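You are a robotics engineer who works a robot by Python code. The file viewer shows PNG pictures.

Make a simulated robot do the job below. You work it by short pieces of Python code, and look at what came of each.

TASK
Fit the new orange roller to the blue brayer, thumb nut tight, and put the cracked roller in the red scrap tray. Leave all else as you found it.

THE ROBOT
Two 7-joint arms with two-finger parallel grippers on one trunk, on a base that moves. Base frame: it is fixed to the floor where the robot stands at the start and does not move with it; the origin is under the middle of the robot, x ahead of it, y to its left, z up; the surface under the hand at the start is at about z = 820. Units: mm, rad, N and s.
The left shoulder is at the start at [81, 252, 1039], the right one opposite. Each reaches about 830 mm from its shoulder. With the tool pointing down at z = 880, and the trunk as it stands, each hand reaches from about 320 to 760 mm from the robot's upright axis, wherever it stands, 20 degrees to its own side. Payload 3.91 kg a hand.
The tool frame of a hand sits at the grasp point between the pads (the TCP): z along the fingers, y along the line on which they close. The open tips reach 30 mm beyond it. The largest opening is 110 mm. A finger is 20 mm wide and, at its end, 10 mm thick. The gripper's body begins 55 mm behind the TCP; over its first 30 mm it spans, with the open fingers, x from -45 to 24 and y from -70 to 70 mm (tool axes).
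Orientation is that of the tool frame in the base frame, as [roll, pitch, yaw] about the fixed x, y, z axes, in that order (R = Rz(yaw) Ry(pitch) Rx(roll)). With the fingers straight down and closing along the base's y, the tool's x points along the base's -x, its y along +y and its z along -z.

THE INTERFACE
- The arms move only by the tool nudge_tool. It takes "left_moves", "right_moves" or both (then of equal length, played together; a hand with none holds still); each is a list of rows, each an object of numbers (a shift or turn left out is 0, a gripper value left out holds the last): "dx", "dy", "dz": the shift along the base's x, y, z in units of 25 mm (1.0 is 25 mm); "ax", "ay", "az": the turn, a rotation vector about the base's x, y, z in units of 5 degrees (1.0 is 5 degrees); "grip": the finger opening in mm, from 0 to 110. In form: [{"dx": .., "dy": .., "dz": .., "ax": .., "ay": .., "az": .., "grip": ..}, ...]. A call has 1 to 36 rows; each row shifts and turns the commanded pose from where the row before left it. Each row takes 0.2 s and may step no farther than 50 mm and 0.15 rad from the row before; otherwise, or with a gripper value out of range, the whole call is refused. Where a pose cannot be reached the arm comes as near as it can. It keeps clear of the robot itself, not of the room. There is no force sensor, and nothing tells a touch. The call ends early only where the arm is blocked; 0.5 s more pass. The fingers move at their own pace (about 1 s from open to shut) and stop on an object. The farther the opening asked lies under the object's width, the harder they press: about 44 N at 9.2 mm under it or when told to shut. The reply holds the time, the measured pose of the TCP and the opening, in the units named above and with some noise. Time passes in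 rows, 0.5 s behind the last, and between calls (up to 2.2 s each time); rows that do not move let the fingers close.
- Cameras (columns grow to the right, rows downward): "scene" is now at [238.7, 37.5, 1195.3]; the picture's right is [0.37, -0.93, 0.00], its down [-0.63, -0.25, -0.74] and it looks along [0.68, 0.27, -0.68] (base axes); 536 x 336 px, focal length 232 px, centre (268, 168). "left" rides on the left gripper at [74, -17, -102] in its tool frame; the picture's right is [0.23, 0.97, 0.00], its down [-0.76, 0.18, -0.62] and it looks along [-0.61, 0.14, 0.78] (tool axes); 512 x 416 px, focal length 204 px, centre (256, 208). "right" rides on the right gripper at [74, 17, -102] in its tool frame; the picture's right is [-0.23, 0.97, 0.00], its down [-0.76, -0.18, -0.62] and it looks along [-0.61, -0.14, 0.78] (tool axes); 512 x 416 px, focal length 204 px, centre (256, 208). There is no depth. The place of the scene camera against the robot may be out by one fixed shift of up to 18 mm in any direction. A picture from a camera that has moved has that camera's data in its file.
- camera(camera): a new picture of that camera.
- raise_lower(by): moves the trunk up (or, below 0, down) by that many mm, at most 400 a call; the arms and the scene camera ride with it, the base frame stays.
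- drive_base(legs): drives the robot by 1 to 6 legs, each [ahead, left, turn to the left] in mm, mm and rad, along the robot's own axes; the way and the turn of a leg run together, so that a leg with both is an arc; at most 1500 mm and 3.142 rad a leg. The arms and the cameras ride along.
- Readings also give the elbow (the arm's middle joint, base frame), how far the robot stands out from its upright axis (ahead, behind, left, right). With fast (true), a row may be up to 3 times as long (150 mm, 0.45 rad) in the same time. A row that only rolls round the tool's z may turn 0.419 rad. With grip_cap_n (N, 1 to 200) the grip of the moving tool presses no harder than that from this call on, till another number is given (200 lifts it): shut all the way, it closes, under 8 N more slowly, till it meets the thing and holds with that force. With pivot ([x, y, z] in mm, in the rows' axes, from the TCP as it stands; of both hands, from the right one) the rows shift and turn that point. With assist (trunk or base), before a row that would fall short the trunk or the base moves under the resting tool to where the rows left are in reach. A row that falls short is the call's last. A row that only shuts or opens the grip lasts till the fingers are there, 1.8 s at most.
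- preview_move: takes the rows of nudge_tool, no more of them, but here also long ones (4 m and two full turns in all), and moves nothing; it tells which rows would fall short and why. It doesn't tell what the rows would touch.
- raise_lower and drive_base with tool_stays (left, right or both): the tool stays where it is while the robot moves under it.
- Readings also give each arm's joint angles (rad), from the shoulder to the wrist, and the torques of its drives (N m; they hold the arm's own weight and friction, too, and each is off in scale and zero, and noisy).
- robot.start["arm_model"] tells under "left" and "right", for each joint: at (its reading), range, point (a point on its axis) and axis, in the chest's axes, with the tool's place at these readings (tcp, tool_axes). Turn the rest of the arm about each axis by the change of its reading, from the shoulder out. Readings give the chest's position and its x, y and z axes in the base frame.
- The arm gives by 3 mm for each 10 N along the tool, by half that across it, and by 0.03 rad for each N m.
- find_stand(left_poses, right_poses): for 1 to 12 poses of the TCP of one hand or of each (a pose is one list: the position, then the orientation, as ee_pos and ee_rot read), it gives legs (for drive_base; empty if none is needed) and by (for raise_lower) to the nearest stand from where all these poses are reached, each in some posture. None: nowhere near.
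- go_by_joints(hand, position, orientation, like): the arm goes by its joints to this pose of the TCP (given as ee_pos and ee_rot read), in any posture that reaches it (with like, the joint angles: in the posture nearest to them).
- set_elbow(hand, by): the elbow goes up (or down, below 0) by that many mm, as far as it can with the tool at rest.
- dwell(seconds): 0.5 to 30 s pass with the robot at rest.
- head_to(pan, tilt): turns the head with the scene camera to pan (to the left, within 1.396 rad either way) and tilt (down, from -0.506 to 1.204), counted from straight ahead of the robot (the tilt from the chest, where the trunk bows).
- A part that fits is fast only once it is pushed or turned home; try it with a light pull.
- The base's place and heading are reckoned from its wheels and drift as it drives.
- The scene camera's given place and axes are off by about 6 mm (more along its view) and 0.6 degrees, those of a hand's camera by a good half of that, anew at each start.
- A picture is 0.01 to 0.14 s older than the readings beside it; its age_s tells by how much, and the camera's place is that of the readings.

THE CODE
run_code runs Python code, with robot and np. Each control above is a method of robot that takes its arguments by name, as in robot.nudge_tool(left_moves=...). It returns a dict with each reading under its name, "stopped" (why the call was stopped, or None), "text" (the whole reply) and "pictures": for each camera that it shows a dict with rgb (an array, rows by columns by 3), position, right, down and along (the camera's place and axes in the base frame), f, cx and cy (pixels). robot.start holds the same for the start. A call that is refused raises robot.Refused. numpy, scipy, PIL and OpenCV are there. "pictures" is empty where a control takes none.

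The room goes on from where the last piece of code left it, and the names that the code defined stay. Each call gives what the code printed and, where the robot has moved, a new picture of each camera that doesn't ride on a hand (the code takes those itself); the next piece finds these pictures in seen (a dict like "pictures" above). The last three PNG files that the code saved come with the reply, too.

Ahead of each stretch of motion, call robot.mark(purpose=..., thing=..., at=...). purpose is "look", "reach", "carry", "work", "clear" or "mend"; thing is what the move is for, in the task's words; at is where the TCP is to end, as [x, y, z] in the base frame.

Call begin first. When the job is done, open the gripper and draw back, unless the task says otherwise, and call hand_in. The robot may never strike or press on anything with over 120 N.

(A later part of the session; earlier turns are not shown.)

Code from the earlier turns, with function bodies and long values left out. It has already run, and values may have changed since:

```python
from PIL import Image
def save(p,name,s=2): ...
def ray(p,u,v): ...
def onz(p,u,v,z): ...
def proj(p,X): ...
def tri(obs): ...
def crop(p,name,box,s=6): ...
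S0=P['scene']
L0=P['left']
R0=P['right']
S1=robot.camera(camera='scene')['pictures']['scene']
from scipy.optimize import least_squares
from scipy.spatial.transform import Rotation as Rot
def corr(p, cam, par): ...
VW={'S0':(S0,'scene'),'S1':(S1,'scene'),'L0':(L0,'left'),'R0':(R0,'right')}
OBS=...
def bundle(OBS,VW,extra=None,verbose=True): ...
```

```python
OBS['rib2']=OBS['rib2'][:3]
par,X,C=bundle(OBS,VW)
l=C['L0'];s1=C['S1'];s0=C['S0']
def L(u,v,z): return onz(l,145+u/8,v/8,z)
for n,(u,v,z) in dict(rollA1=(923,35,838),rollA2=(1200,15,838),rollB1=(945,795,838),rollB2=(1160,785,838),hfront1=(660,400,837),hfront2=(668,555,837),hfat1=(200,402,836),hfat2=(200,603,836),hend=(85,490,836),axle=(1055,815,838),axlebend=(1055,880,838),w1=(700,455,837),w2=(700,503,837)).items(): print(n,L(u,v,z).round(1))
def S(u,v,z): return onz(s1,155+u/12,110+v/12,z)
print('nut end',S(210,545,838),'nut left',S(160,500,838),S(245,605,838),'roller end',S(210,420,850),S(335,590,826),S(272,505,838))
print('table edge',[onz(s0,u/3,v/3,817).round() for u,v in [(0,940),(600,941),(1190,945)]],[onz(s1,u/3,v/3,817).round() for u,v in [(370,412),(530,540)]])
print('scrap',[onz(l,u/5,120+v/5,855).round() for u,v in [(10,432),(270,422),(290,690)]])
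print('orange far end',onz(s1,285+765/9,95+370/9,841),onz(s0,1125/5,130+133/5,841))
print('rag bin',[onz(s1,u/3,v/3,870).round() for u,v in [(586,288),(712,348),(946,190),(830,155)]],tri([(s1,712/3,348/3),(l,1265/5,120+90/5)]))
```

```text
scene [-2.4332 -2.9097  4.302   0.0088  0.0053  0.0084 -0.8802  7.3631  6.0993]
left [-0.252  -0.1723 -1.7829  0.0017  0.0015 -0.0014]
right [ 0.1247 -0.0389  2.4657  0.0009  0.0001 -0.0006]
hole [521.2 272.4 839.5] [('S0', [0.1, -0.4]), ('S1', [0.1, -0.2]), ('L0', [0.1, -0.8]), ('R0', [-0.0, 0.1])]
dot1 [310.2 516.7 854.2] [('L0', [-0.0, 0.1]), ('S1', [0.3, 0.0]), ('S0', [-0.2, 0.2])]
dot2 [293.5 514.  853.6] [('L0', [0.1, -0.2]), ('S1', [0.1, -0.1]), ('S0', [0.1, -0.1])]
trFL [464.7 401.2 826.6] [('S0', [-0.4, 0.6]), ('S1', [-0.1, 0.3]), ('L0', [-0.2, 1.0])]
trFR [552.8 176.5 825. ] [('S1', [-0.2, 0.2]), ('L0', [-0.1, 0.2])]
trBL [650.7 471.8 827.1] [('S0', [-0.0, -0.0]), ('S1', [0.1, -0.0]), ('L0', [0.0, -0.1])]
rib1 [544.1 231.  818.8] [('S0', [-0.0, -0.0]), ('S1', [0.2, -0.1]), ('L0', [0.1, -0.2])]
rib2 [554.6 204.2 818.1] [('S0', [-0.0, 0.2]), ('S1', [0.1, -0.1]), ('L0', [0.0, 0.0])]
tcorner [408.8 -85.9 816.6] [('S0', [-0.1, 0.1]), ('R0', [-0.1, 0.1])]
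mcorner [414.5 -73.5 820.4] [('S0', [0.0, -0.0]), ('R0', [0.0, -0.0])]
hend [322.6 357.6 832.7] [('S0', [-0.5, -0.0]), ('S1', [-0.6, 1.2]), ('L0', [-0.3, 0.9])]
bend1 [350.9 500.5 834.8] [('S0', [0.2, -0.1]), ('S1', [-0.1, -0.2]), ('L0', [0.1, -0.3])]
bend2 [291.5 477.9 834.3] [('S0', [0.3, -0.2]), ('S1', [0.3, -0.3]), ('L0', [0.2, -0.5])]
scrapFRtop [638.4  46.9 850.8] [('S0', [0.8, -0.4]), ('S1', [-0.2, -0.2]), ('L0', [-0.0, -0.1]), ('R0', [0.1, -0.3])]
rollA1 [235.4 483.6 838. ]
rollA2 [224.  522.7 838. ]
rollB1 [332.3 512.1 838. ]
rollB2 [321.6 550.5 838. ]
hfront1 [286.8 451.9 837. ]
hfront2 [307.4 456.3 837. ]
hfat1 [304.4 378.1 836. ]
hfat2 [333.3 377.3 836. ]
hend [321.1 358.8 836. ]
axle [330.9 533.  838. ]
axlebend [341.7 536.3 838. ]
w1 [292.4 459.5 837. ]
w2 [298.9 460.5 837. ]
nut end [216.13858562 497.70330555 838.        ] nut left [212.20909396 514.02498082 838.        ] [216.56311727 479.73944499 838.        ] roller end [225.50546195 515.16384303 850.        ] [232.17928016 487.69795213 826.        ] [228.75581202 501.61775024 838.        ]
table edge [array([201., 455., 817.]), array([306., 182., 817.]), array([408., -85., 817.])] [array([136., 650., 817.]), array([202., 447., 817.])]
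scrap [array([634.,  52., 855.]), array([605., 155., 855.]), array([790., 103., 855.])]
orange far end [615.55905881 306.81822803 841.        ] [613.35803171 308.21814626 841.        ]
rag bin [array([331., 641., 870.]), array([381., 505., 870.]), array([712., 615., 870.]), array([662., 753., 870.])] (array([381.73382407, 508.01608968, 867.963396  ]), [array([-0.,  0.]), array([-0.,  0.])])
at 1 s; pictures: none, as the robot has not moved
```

```python
AM=robot.start['arm_model']
def rv(v): return Rot.from_rotvec(v).as_matrix()
def rod(a,t):
    K=np.array([[0,-a[2],a[1]],[a[2],0,-a[0]],[-a[1],a[0],0]]); return np.eye(3)+np.sin(t)*K+(1-np.cos(t))*K@K
MOD={}
for s in AM:
    m=AM[s]; ax=np.array(m['axis']); ax/=np.linalg.norm(ax,axis=1)[:,None]
    U,_,Vt=np.linalg.svd(np.array(m['tool_axes']).T)
    MOD[s]=dict(at=np.array(m['at']),ax=ax,pt=np.array(m['point']),tcp=np.array(m['tcp']),R=U@Vt,rg=np.array(m['range']))
def fk(s,q,ch,full=False):
    m=MOD[s];R=ch[1].copy();t=ch[0].copy();pts=[];axs=[]
    for i in range(7):
        pts.append(R@m['pt'][i]+t);axs.append(R@m['ax'][i])
        Ri=rod(m['ax'][i],q[i]-m['at'][i]); t=t+R@(m['pt'][i]-Ri@m['pt'][i]); R=R@Ri
    p=R@m['tcp']+t;Rt=R@m['R']
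    return (p,Rt,np.array(pts),np.array(axs)) if full else (p,Rt)
def ik(s,p,R,q0,ch,it=80,center=0.0):
    q=np.array(q0,float);rg=MOD[s]['rg']
    for k in range(it):
        pp,RR,pts,axs=fk(s,q,ch,True)
        e=np.r_[(p-pp)/300,Rot.from_matrix(R@RR.T).as_rotvec()]
        J=np.r_[np.cross(axs,pp-pts).T/300,axs.T]
        Jp=J.T@np.linalg.inv(J@J.T+1e-3*np.eye(6))
        dq=Jp@e
        if center and k<it-15:
            x=(q-rg.mean(1))/(np.diff(rg)[:,0]/2); dq+=(np.eye(7)-Jp@J)@(-center*x**5)
        n=np.abs(dq).max()
        if n>0.3:dq*=0.3/n
        q=np.clip(q+dq,rg[:,0],rg[:,1])
        if not center and np.linalg.norm(e)<1e-4:break
    pp,RR,pts,axs=fk(s,q,ch,True)
    return q,np.linalg.norm(p-pp),np.linalg.norm(Rot.from_matrix(R@RR.T).as_rotvec()),pts
def chest(r): return (np.array(r['chest position'],float),np.array(r['chest axes'],float).T)
CH0=chest(robot.start)
def chest_at(x,y,hd,ch=CH0):
    Rz=rv([0,0,hd]); return (Rz@(ch[0]-[3.9,-1.3,0])+[x,y,0],Rz@ch[1])
Z=np.array([0,0,1.])
def dirv(deg): return np.array([np.cos(np.radians(deg)),np.sin(np.radians(deg)),0])
def frame(z,x):
    z=z/np.linalg.norm(z);x=x-z*(x@z);x=x/np.linalg.norm(x);return np.c_[x,np.cross(z,x),z]
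def eul(R): return Rot.from_matrix(R).as_euler('xyz')
def fromeul(e): return Rot.from_euler('xyz',e).as_matrix()
for s in AM:
    p,R,pts,axs=fk(s,robot.start[s+'_joint angles'],CH0,True);print(p.round(1),eul(R).round(3));print(pts.round())
    print(np.linalg.norm(pts[3]-pts[1]),np.linalg.norm(pts[5]-pts[3]),np.linalg.norm(p-pts[5]))
HD=21.0
def T(n,t,z): return dirv(HD)*n+dirv(HD+90)*t+Z*z
c45=np.sqrt(.5)
hdir=dirv(105.5)
Lpick=(np.array([305,420,850.]),frame(hdir-Z,hdir+Z))
def Lhold(axle,hyaw,zh):
    h=dirv(hyaw);m=np.cross(h,Z);R=frame(h-m,h+m)
    return (np.array([axle[0],axle[1],zh])-h*85-R[:,2]*23,R)
def report(name,s,pose,q0,ch):
    q,ep,er,pts=ik(s,pose[0],pose[1],q0,ch,center=0.1)
    print(name,q.round(2),round(ep,1),round(er,3),'elbow',pts[3].round(),'wrist',pts[5].round());return q
for (n0,t0) in [(0,0),(0,60)]:
    b=T(n0,t0,0);ch=chest_at(b[0],b[1],np.radians(HD));print('stand',n0,t0)
    ql=report('Lpick','left',Lpick,robot.start['left_joint angles'],ch)
    ax=T(470,t0+0,0)
    for hy in (-70,-90,-110): report('Lhold%d'%hy,'left',Lhold(ax,HD+hy,940),ql,ch)
    qr=report('nut','right',(ax+Z*1020,frame(-Z,-dirv(HD))),robot.start['right_joint angles'],ch)
    d=dirv(HD+50)
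    q2=report('roll','right',(ax+Z*980,frame(d-Z,-d-Z)),qr,ch)
    q2=report('rollup','right',(ax+Z*1110,frame(d-Z,-d-Z)),q2,ch)
    u=dirv(HD);q2[6]-=np.pi
    q3=report('scrap','right',(T(670,-129,860),frame(u-Z,u+Z)),q2,ch)
    q3=report('orange','right',(T(600,67,852),frame(u-Z,u+Z)),q3,ch)
```

```text
[ 346.9  504.9 1074.4] [ 3.139  0.002 -3.141]
[[  80.  182. 1039.]
 [  80.  252. 1039.]
 [  60.  334. 1093.]
 [  41.  527. 1225.]
 [ 141.  536. 1249.]
 [ 347.  504. 1264.]
 [ 347.  505. 1209.]]
334.2164542989213 308.720288973838 190.09873940891683
[ 425.5   70.9 1008. ] [-3.141 -0.     3.141]
[[  80. -182. 1039.]
 [  80. -252. 1039.]
 [ 180. -247. 1043.]
 [ 410. -208. 1066.]
 [ 435. -118. 1109.]
 [ 426.   71. 1198.]
 [ 426.   71. 1143.]]
334.0992506756137 308.747206961233 189.98768253536966
stand 0 0
Lpick [-0.61  2.57  0.95  2.12  1.48 -1.83 -0.21] 1.9 0.007 elbow [ 182.  514. 1131.] wrist [341. 293. 985.]
Lhold-70 [-0.94  2.44  1.01  2.51  2.68  1.57  0.27] 54.0 0.147 elbow [ 162.  544. 1036.] wrist [209. 260. 925.]
Lhold-90 [-0.64  2.24  0.76  2.49  2.39  0.9   0.64] 0.0 0.0 elbow [  93.  574. 1093.] wrist [214. 334. 940.]
Lhold-110 [-0.85  2.11  1.07  2.19  1.5   0.35  1.48] 0.0 0.0 elbow [  64.  587. 1051.] wrist [284. 401. 940.]
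nut [ 2.5   0.21 -1.48  1.56  1.91 -1.73  1.39] 0.0 0.0 elbow [ 467. -134. 1152.] wrist [ 439.  168. 1210.]
roll [ 2.13  0.56 -1.29  2.18  1.16 -1.23  0.79] 0.0 0.0 elbow [ 493. -241. 1039.] wrist [ 395.   41. 1114.]
rollup [ 2.33  0.47 -1.09  1.99  1.45 -1.41  0.7 ] 0.0 0.0 elbow [ 488. -218. 1105.] wrist [ 395.   41. 1244.]
scrap [ 2.    0.53 -1.48  1.66  0.7  -1.27 -1.91] 0.0 0.0 elbow [ 491. -232.  993.] wrist [546.  72. 994.]
orange [ 2.05  0.05 -1.6   1.52  0.68 -1.48 -1.61] 0.0 0.0 elbow [ 465.  -74. 1001.] wrist [411. 229. 986.]
stand 0 60
Lpick [-0.82  2.57  1.22  2.04  1.48 -2.01 -0.13] 28.9 0.108 elbow [ 175.  572. 1076.] wrist [341. 327. 987.]
Lhold-70 [-0.95  2.43  1.02  2.51  2.68  1.57  0.26] 54.0 0.147 elbow [ 139.  601. 1034.] wrist [188. 316. 925.]
Lhold-90 [-1.15  2.06  1.52  2.51 -0.47 -0.69  3.  ] 69.1 0.402 elbow [  26.  646. 1007.] wrist [199. 391. 985.]
Lhold-110 [-0.76  2.14  0.97  2.19  1.53  0.41  1.47] 0.0 0.0 elbow [  48.  641. 1066.] wrist [263. 457. 940.]
nut [ 2.5   0.21 -1.48  1.56  1.91 -1.73  1.39] 0.0 0.0 elbow [ 445.  -77. 1152.] wrist [ 417.  224. 1210.]
roll [ 2.13  0.56 -1.29  2.18  1.16 -1.23  0.79] 0.0 0.0 elbow [ 472. -185. 1039.] wrist [ 374.   97. 1114.]
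rollup [ 2.33  0.47 -1.09  1.99  1.45 -1.41  0.7 ] 0.0 0.0 elbow [ 467. -162. 1105.] wrist [ 374.   97. 1244.]
scrap [ 1.98  0.68 -1.45  1.71  0.73 -1.21 -1.99] 0.0 0.0 elbow [ 461. -225.  992.] wrist [546.  72. 994.]
orange [ 2.04  0.22 -1.59  1.69  0.67 -1.48 -1.62] 0.0 0.0 elbow [462. -75. 999.] wrist [411. 229. 986.]
at 1 s; pictures: none, as the robot has not moved
```

```python
def margin(s,q):
    rg=MOD[s]['rg'];return np.minimum(q-rg[:,0],rg[:,1]-q)
def LpickT(th):
    th=np.radians(th);z=np.sin(th)*hdir-np.cos(th)*Z;return (np.array([302,436,834.])-23*z,frame(z,hdir+Z))
def LholdT(axle,hyaw,zh,th):
    th=np.radians(th);h=dirv(hyaw);m=np.cross(h,Z);R=frame(np.sin(th)*h-np.cos(th)*m,h+m)
    return (np.array([axle[0],axle[1],zh])-h*85-R[:,2]*23,R)
for th in (35,45):
  for hd in (21,32,42):
    for (n0,t0) in [(0,-60),(0,0),(0,60),(0,130)]:
        b=T(n0,t0,0);ch=chest_at(b[0],b[1],np.radians(hd))
        p,R=LpickT(th)
        q,ep,er,pts=ik('left',p,R,robot.start['left_joint angles'],ch,center=0.15,it=150)
        u=dirv(HD)
        q3,e3,r3,_=ik('right',T(600,67,852),frame(u-Z,u+Z),[2.05,.05,-1.6,1.52,.68,-1.48,-1.61],ch,center=.1)
        q4,e4,r4,_=ik('right',T(670,-129,860),frame(u-Z,u+Z),[2.05,.05,-1.6,1.52,.68,-1.48,-1.61],ch,center=.1)
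        print(th,hd,t0,q.round(2),round(ep),margin('left',q).min().round(2),pts[3].round(),'|',round(e3),margin('right',q3).min().round(2),round(e4),margin('right',q4).min().round(2))
```

```text
35 21 -60 [-0.37  2.38  0.72  2.17  1.46 -1.57 -0.41] 0 0.19 [ 131.  489. 1166.] | 0 0.26 0 0.71
35 21 0 [-0.49  2.51  0.89  2.14  1.54 -1.64 -0.29] 0 0.06 [ 156.  523. 1155.] | 0 0.45 0 0.75
35 21 60 [-0.7   2.57  1.15  2.08  1.54 -1.82 -0.19] 10 0.0 [ 168.  570. 1111.] | 0 0.54 0 0.8
35 21 130 [-0.91  2.57  1.4   1.98  1.52 -2.01 -0.09] 65 0.0 [ 153.  637. 1055.] | 0 0.57 0 0.79
35 32 -60 [-0.61  2.57  1.01  1.98  1.42 -1.66 -0.52] 1 0.0 [ 103.  482. 1133.] | 0 0.46 0 0.62
35 32 0 [-0.81  2.57  1.28  1.95  1.38 -1.88 -0.43] 33 0.0 [  95.  543. 1080.] | 0 0.45 0 0.64
35 32 60 [-0.94  2.57  1.43  1.92  1.38 -2.01 -0.33] 88 0.0 [  76.  600. 1048.] | 0 0.46 0 0.6
35 32 130 [-0.95  2.57  1.44  1.88  1.46 -2.01 -0.16] 155 0.0 [  51.  666. 1045.] | 0 0.47 0 0.59
35 42 -60 [-0.9   2.57  1.38  1.81  1.24 -1.88 -0.68] 70 0.0 [  23.  497. 1058.] | 0 0.39 0 0.53
35 42 0 [-0.97  2.57  1.46  1.83  1.26 -2.   -0.55] 126 0.0 [   2.  553. 1041.] | 0 0.38 0 0.47
35 42 60 [-0.97  2.57  1.46  1.84  1.34 -2.01 -0.38] 178 0.0 [ -20.  609. 1041.] | 0 0.39 0 0.44
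35 42 130 [-0.96  2.57  1.46  1.84  1.45 -2.01 -0.18] 239 0.0 [ -45.  674. 1042.] | 0 0.3 0 0.45
45 21 -60 [-0.45  2.48  0.73  2.16  1.42 -1.7  -0.31] 0 0.09 [ 165.  473. 1160.] | 0 0.26 0 0.71
45 21 0 [-0.61  2.57  0.95  2.12  1.48 -1.83 -0.22] 2 0.0 [ 182.  514. 1131.] | 0 0.45 0 0.75
45 21 60 [-0.82  2.57  1.22  2.04  1.47 -2.01 -0.14] 30 0.0 [ 175.  572. 1076.] | 0 0.54 0 0.8
45 21 130 [-0.88  2.57  1.29  1.94  1.55 -2.01 -0.02] 91 0.0 [ 152.  637. 1063.] | 0 0.57 0 0.79
45 32 -60 [-0.75  2.57  1.13  1.97  1.28 -1.9  -0.47] 15 0.0 [ 113.  487. 1094.] | 0 0.46 0 0.62
45 32 0 [-0.88  2.57  1.29  1.94  1.3  -2.01 -0.38] 58 0.0 [  96.  544. 1061.] | 0 0.45 0 0.64
45 32 60 [-0.9   2.57  1.31  1.9   1.39 -2.01 -0.24] 114 0.0 [  75.  600. 1057.] | 0 0.46 0 0.6
45 32 130 [-0.91  2.57  1.33  1.86  1.49 -2.01 -0.08] 179 0.0 [  50.  666. 1053.] | 0 0.47 0 0.59
45 42 -60 [-0.96  2.57  1.37  1.82  1.11 -2.01 -0.63] 96 0.0 [  23.  497. 1042.] | 0 0.39 0 0.53
45 42 0 [-0.94  2.57  1.36  1.83  1.22 -2.01 -0.46] 148 0.0 [   1.  553. 1046.] | 0 0.38 0 0.47
45 42 60 [-0.93  2.57  1.35  1.84  1.33 -2.01 -0.28] 200 0.0 [ -20.  609. 1048.] | 0 0.39 0 0.44
45 42 130 [-0.93  2.57  1.36  1.83  1.46 -2.01 -0.07] 259 0.0 [ -45.  675. 1047.] | 0 0.3 0 0.45
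at 1 s; pictures: none, as the robot has not moved
```

```python
for th in (45,):
  for hd in (0,8,14):
    for (x0,y0) in [(3.9,-1.3),(0,50)]:
        ch=chest_at(x0,y0,np.radians(hd))
        p,R=LpickT(th)
        q,ep,er,pts=ik('left',p,R,robot.start['left_joint angles'],ch,center=0.15,it=150)
        u=dirv(HD)
        q3,e3,r3,pp=ik('right',T(600,67,852),frame(u-Z,u+Z),[2.05,.05,-1.6,1.52,.68,-1.48,-1.61],ch,center=.1)
        q4,e4,r4,_=ik('right',T(670,-129,860),frame(u-Z,u+Z),[2.05,.05,-1.6,1.52,.68,-1.48,-1.61],ch,center=.1)
        print(th,hd,y0,q.round(2),round(ep),margin('left',q).min().round(2),pts[3].round(),'|',round(e3),q3.round(2),pp[3].round(),round(e4),margin('right',q4).min().round(2))
u=dirv(HD)
lp=list(LpickT(45)[0])+list(eul(LpickT(45)[1]))
rp=[list(T(600,67,852))+list(eul(frame(u-Z,u+Z))),list(T(670,-129,860))+list(eul(frame(u-Z,u+Z)))]
print(robot.find_stand(left_poses=[lp],right_poses=rp))
```

```text
45 0 -1.3 [-0.11  2.3   0.28  2.46  1.5  -1.61 -0.02] 0 0.05 [ 247.  496. 1195.] | 44 [ 2.   -0.4  -1.57  1.04  0.67 -1.27 -1.88] [371. -94. 992.] 0 0.35
45 0 50 [-0.28  2.38  0.53  2.46  1.63 -1.66  0.12] 0 0.05 [ 285.  522. 1181.] | 0 [ 2.01 -0.29 -1.58  1.29  0.68 -1.31 -1.82] [384. -78. 994.] 0 0.5
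45 8 -1.3 [-0.31  2.4   0.56  2.34  1.53 -1.67 -0.08] 0 0.17 [ 228.  502. 1178.] | 0 [ 2.02 -0.27 -1.58  1.24  0.67 -1.36 -1.77] [404. -79. 995.] 0 0.57
45 8 50 [-0.44  2.5   0.74  2.33  1.63 -1.73  0.05] 0 0.07 [ 261.  528. 1165.] | 0 [ 2.04 -0.1  -1.6   1.46  0.68 -1.39 -1.71] [424. -79. 998.] 0 0.72
45 14 -1.3 [-0.43  2.49  0.73  2.25  1.53 -1.72 -0.13] 0 0.08 [ 211.  504. 1165.] | 0 [ 2.04 -0.13 -1.59  1.37  0.68 -1.42 -1.68] [435. -78. 999.] 0 0.74
45 14 50 [-0.56  2.57  0.91  2.23  1.6  -1.82 -0.01] 1 0.0 [ 239.  537. 1141.] | 0 [ 2.05  0.03 -1.61  1.59  0.68 -1.44 -1.64] [ 452.  -76. 1003.] 0 0.82
{'stopped': None, 'text': 'legs: [[0.0, 150.0, 0.0]]\nby: 0.0', 'legs': [[0.0, 150.0, 0.0]], 'by': 0.0, 'pictures': {}}
at 1 s; pictures: scene
```

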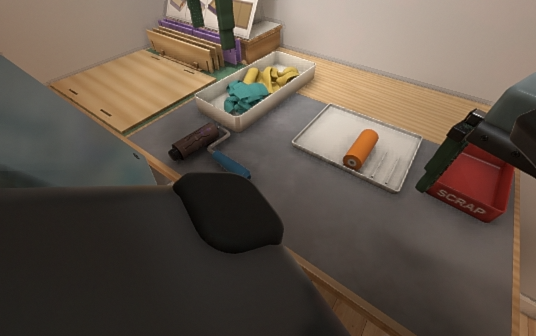

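```python
ST={}
def upd(r):
    global ST
    ST=r; return r
def show(r):
    upd(r)
    print('t',r['time_s'],'stopped',r['stopped'])
    for s in('left','right'): print(s,r[s+'_ee_pos'],r[s+'_ee_rot'],'grip',r[s+'_grip_width'],'q',r[s+'_joint angles'],'tq',r[s+'_joint torques'],'elb',r[s+'_elbow'])
    print('base',r['robot x, y, heading'],'chest',r['chest position'],r['chest axes'][0],'out',r['stands out'])
    ex=[l for l in r['text'].split('\n') if not l.startswith(('time_s','left_','right_','trunk travel','robot x','stands out','chest','head pan'))]
    if ex: print(ex)
def pose(s,r=None):
    r=r or ST; return np.array(r[s+'_ee_pos'],float),fromeul(r[s+'_ee_rot'])
def cam(c):
    r=robot.camera(camera=c);p=r['pictures'][c];p['cam']=c
    if 'left_ee_pos' in r: p['L']=pose('left',r);p['R']=pose('right',r);p['r']={k:v for k,v in r.items() if k!='pictures'}
    return p
robot.mark(purpose='reach',thing='blue brayer',at=[240,564,1074])
show(robot.drive_base(legs=[[0,0,0.2]]))
L1=cam('left');R1=cam('right');S2=cam('scene');print(L1.keys())
save(L1,'left.png');save(R1,'right.png');save(S2,'scene.png',3)
```

```text
t 2.4 stopped None
left [238.0, 565.3, 1074.2] [-3.141, 0.003, -2.94] grip 110.0 q [0.951, 2.182, -0.152, 1.862, 2.192, -1.641, 0.154] tq [3.72, 12.34, 6.37, -5.2, 0.0, 0.1, 0.07] elb [-65.4, 521.9, 1224.2]
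right [402.2, 154.8, 1006.8] [-3.139, 0.002, -2.941] grip 110.0 q [2.203, -0.052, -1.131, 1.552, 1.611, -2.011, 1.623] tq [18.07, 0.39, 6.12, -1.84, 0.25, -0.43, -0.04] elb [443.7, -121.3, 1064.8]
base [2.3, 2.3, 0.199] chest [61.5, 12.8, 1049.4] [0.8164, 0.1662, -0.553] out [487.0, 316.0, 599.0, 313.0]
dict_keys(['position', 'right', 'down', 'along', 'f', 'cx', 'cy', 'age_s', 'rgb', 'cam'])
at 2 s; pictures: scene, left.png, right.png, scene.png
```

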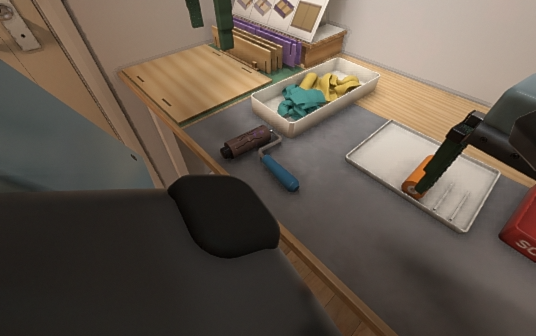

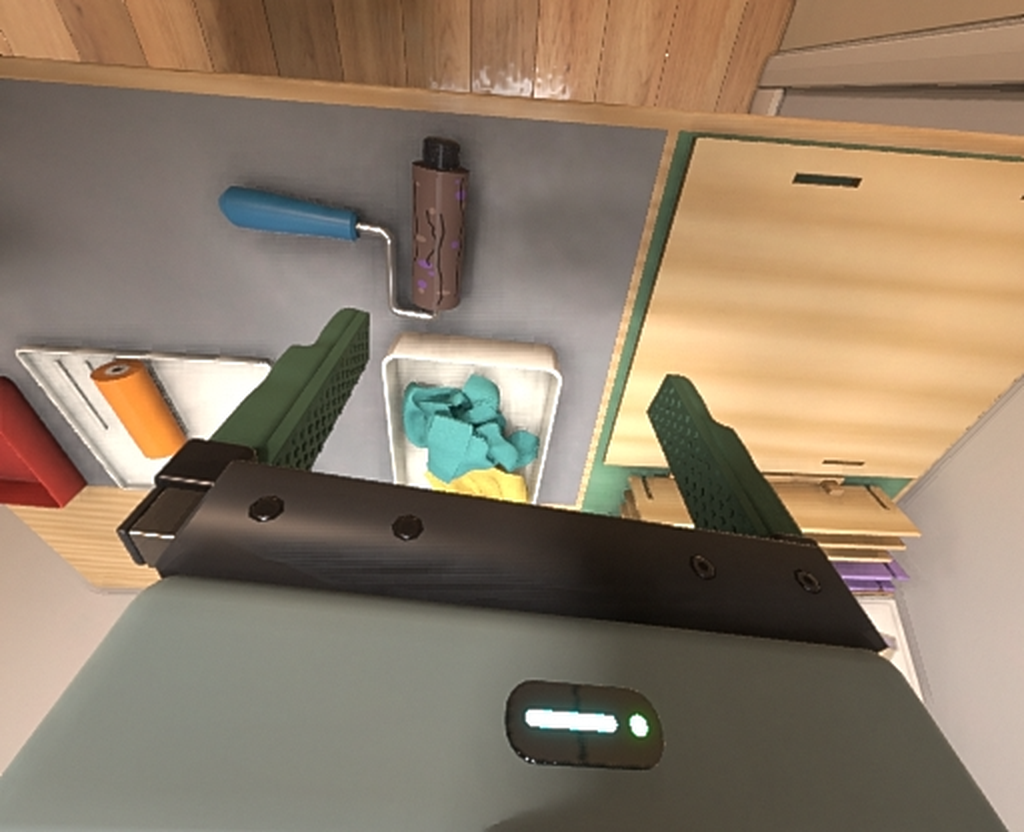

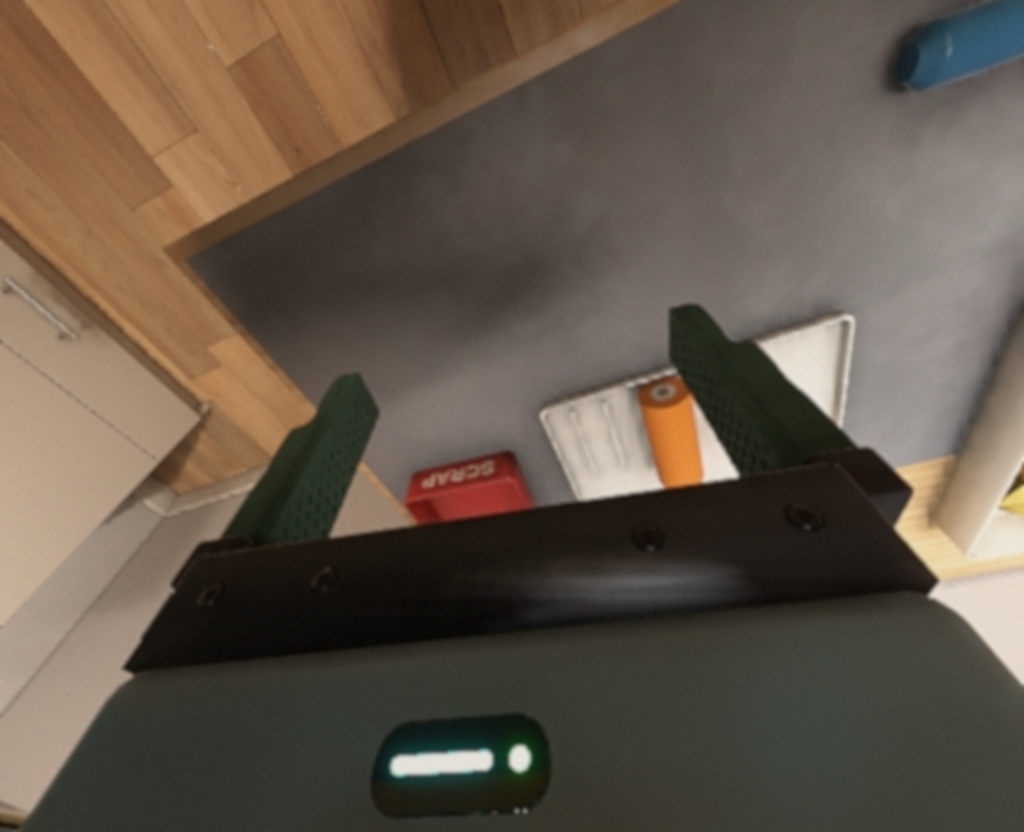

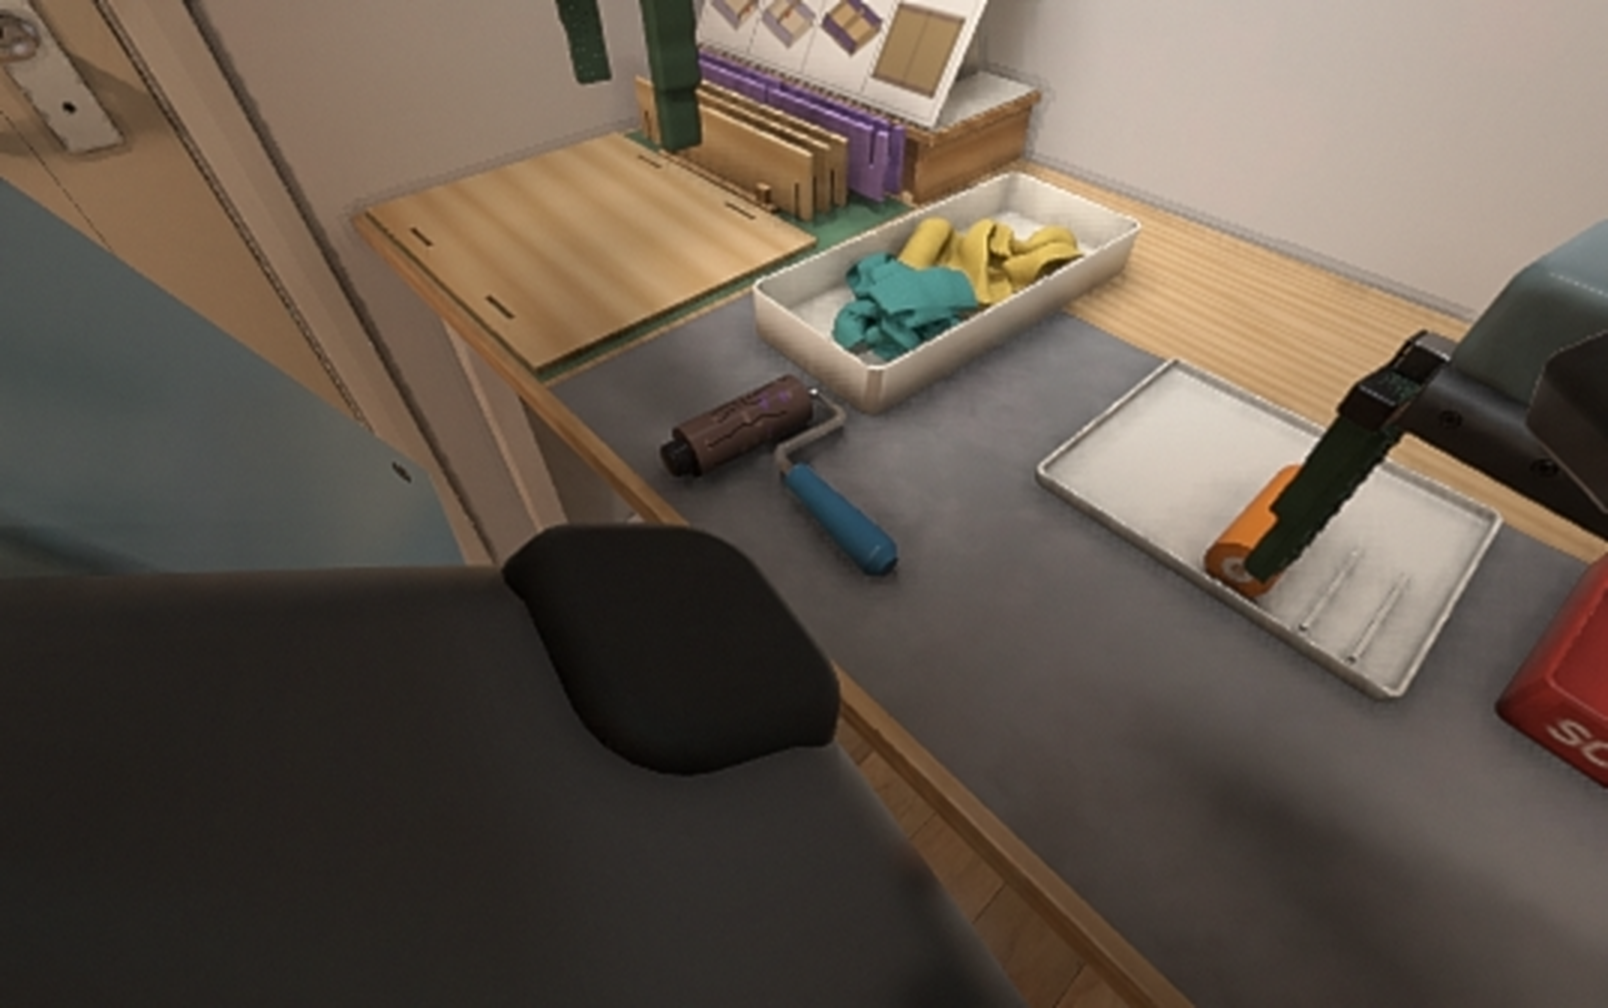

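```python
crop(L1,'a.png',(100,55,250,170),9)
crop(S2,'b.png',(210,115,310,200),12)
crop(L1,'c.png',(0,165,150,260),9)
print(robot.camera(camera='left').keys())
```

```text
dict_keys(['stopped', 'text', 'taken', 'pictures'])
at 2 s; pictures: a.png, b.png, c.png
```

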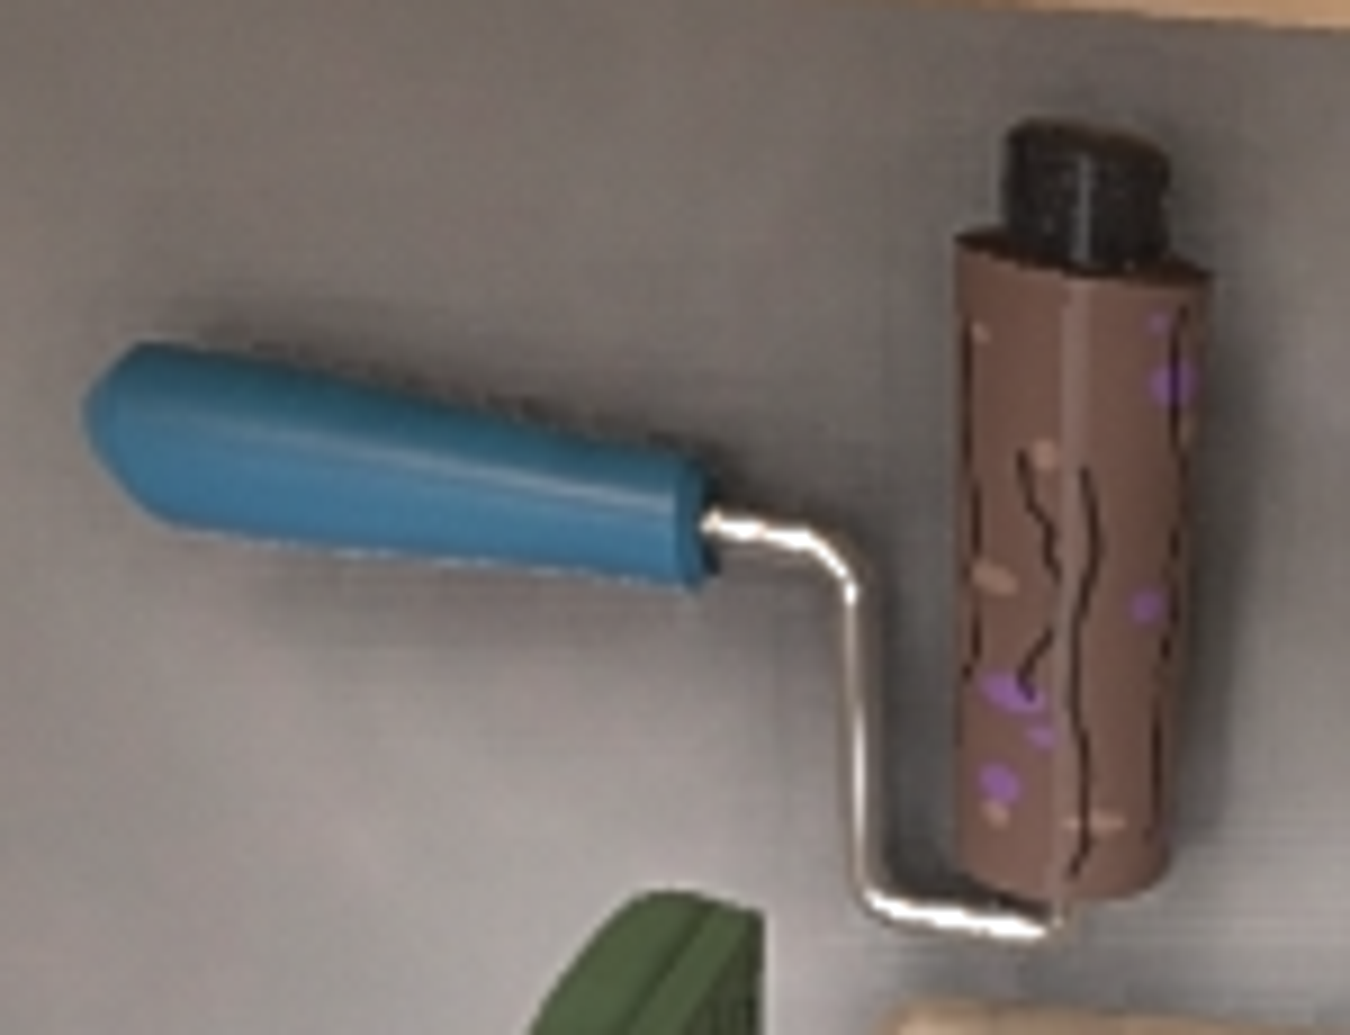

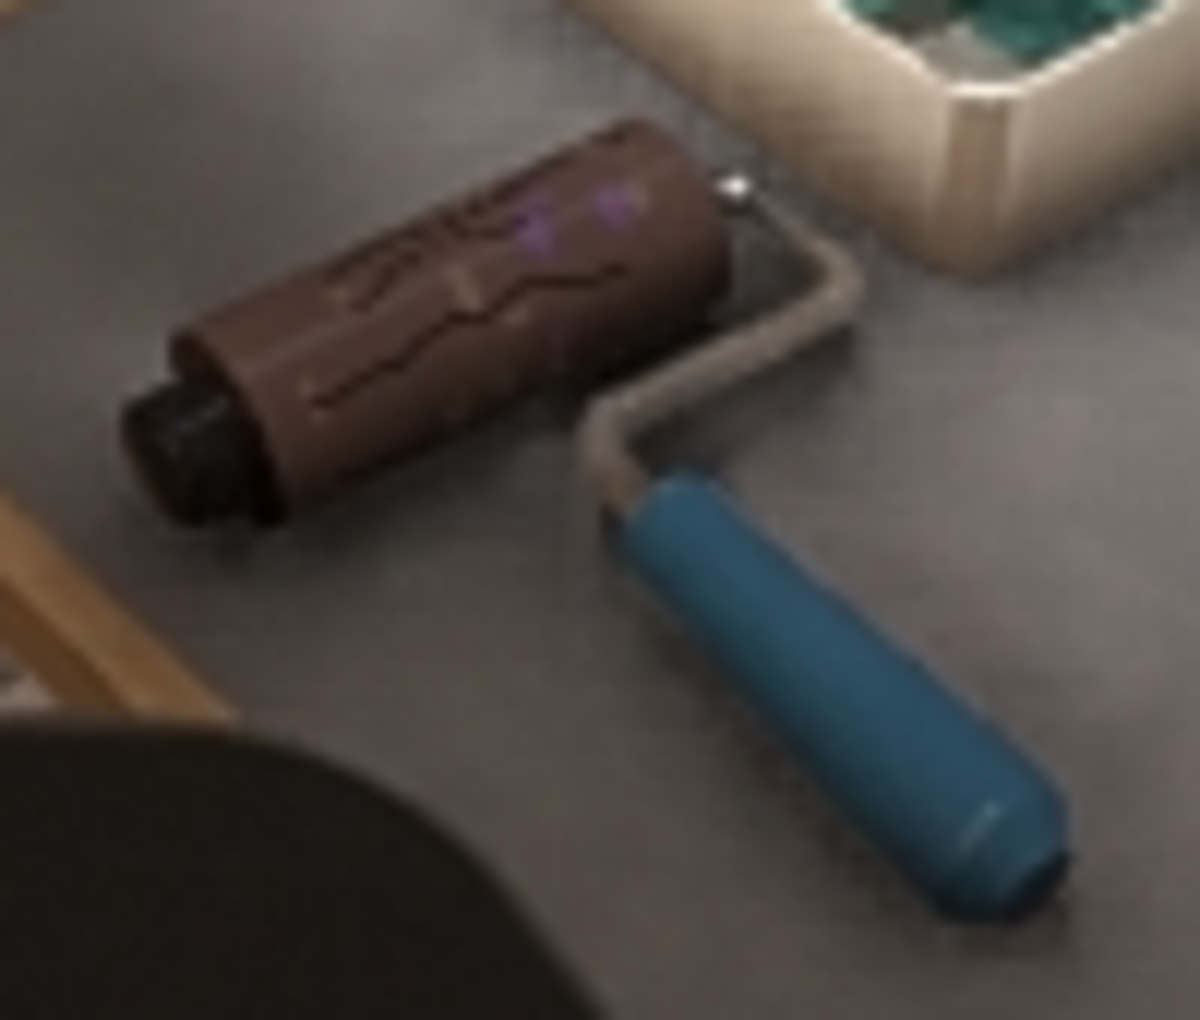

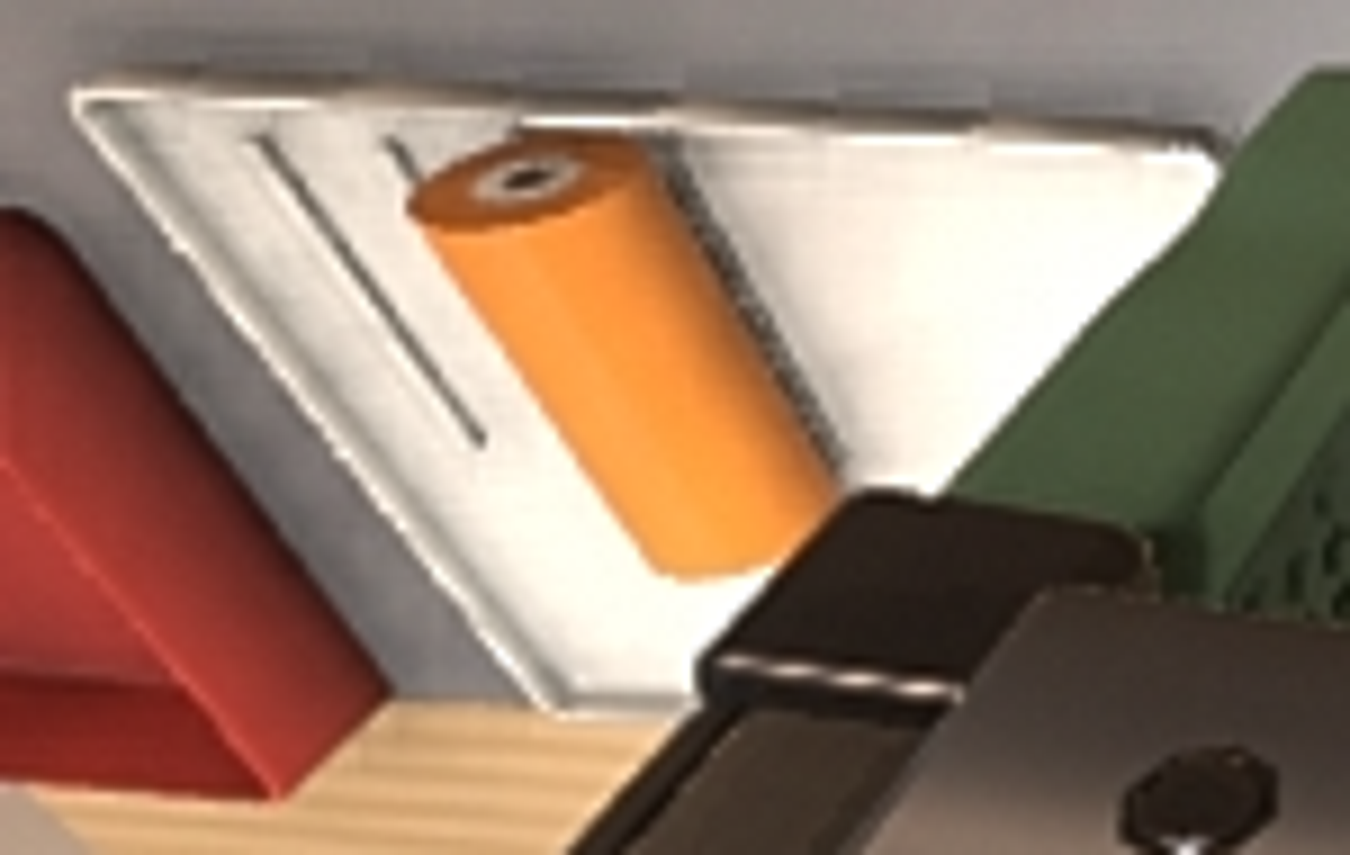

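```python
from PIL import ImageDraw
def overlay(p,name,box,s,pts=(),lines=(),gain=1.0,gamma=1.0):
    a=p['rgb'].astype(float)/255; a=(np.clip(a*gain,0,1)**gamma*255).astype(np.uint8)
    im=Image.fromarray(a).crop(box); im=im.resize((im.width*s,im.height*s),Image.BICUBIC);d=ImageDraw.Draw(im)
    f=lambda X:tuple((proj(p,X)-box[:2])*s)
    for X_ in pts:
        x,y=f(X_);d.ellipse([x-3,y-3,x+3,y+3],fill=(0,255,255))
    for ln in lines: d.line([f(x) for x in ln],fill=(0,255,0),width=1)
    if name: im.save(name)
    return im
def fingerlines(s,w,r=None,P=None):
    p,R=P or pose(s,r);out=[]
    for sg in(-1,1):
        out.append([p+R@np.array(v) for v in [(10,sg*w/2,-40),(10,sg*w/2,30),(-10,sg*w/2,30),(-10,sg*w/2,-40)]])
        out.append([p+R@np.array(v) for v in [(10,sg*w/2,30),(10,sg*(w/2+10),30),(10,sg*(w/2+10),10)]])
    return out
overlay(L1,'a.png',(110,140,400,280),5,lines=fingerlines('left',110))
overlay(R1,'b.png',(110,140,420,280),5,lines=fingerlines('right',110),gamma=.7)
for s,p in(('left',L1),('right',R1)):
    pp,R=pose(s);print(R.T@(p['position']-pp),(R.T@np.c_[p['right'],p['down'],p['along']]).T.round(4))
```

```text
[  74.08533791  -19.45796175 -101.81119993] [[ 0.2274  0.9738 -0.0008]
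 [-0.7612  0.1774 -0.6237]
 [-0.6072  0.1425  0.7816]]
[  73.77608567   16.30689781 -102.69038059] [[-0.2265  0.974  -0.0008]
 [-0.7623 -0.1779 -0.6222]
 [-0.6061 -0.1404  0.7828]]
at 2 s; pictures: a.png, b.png
```

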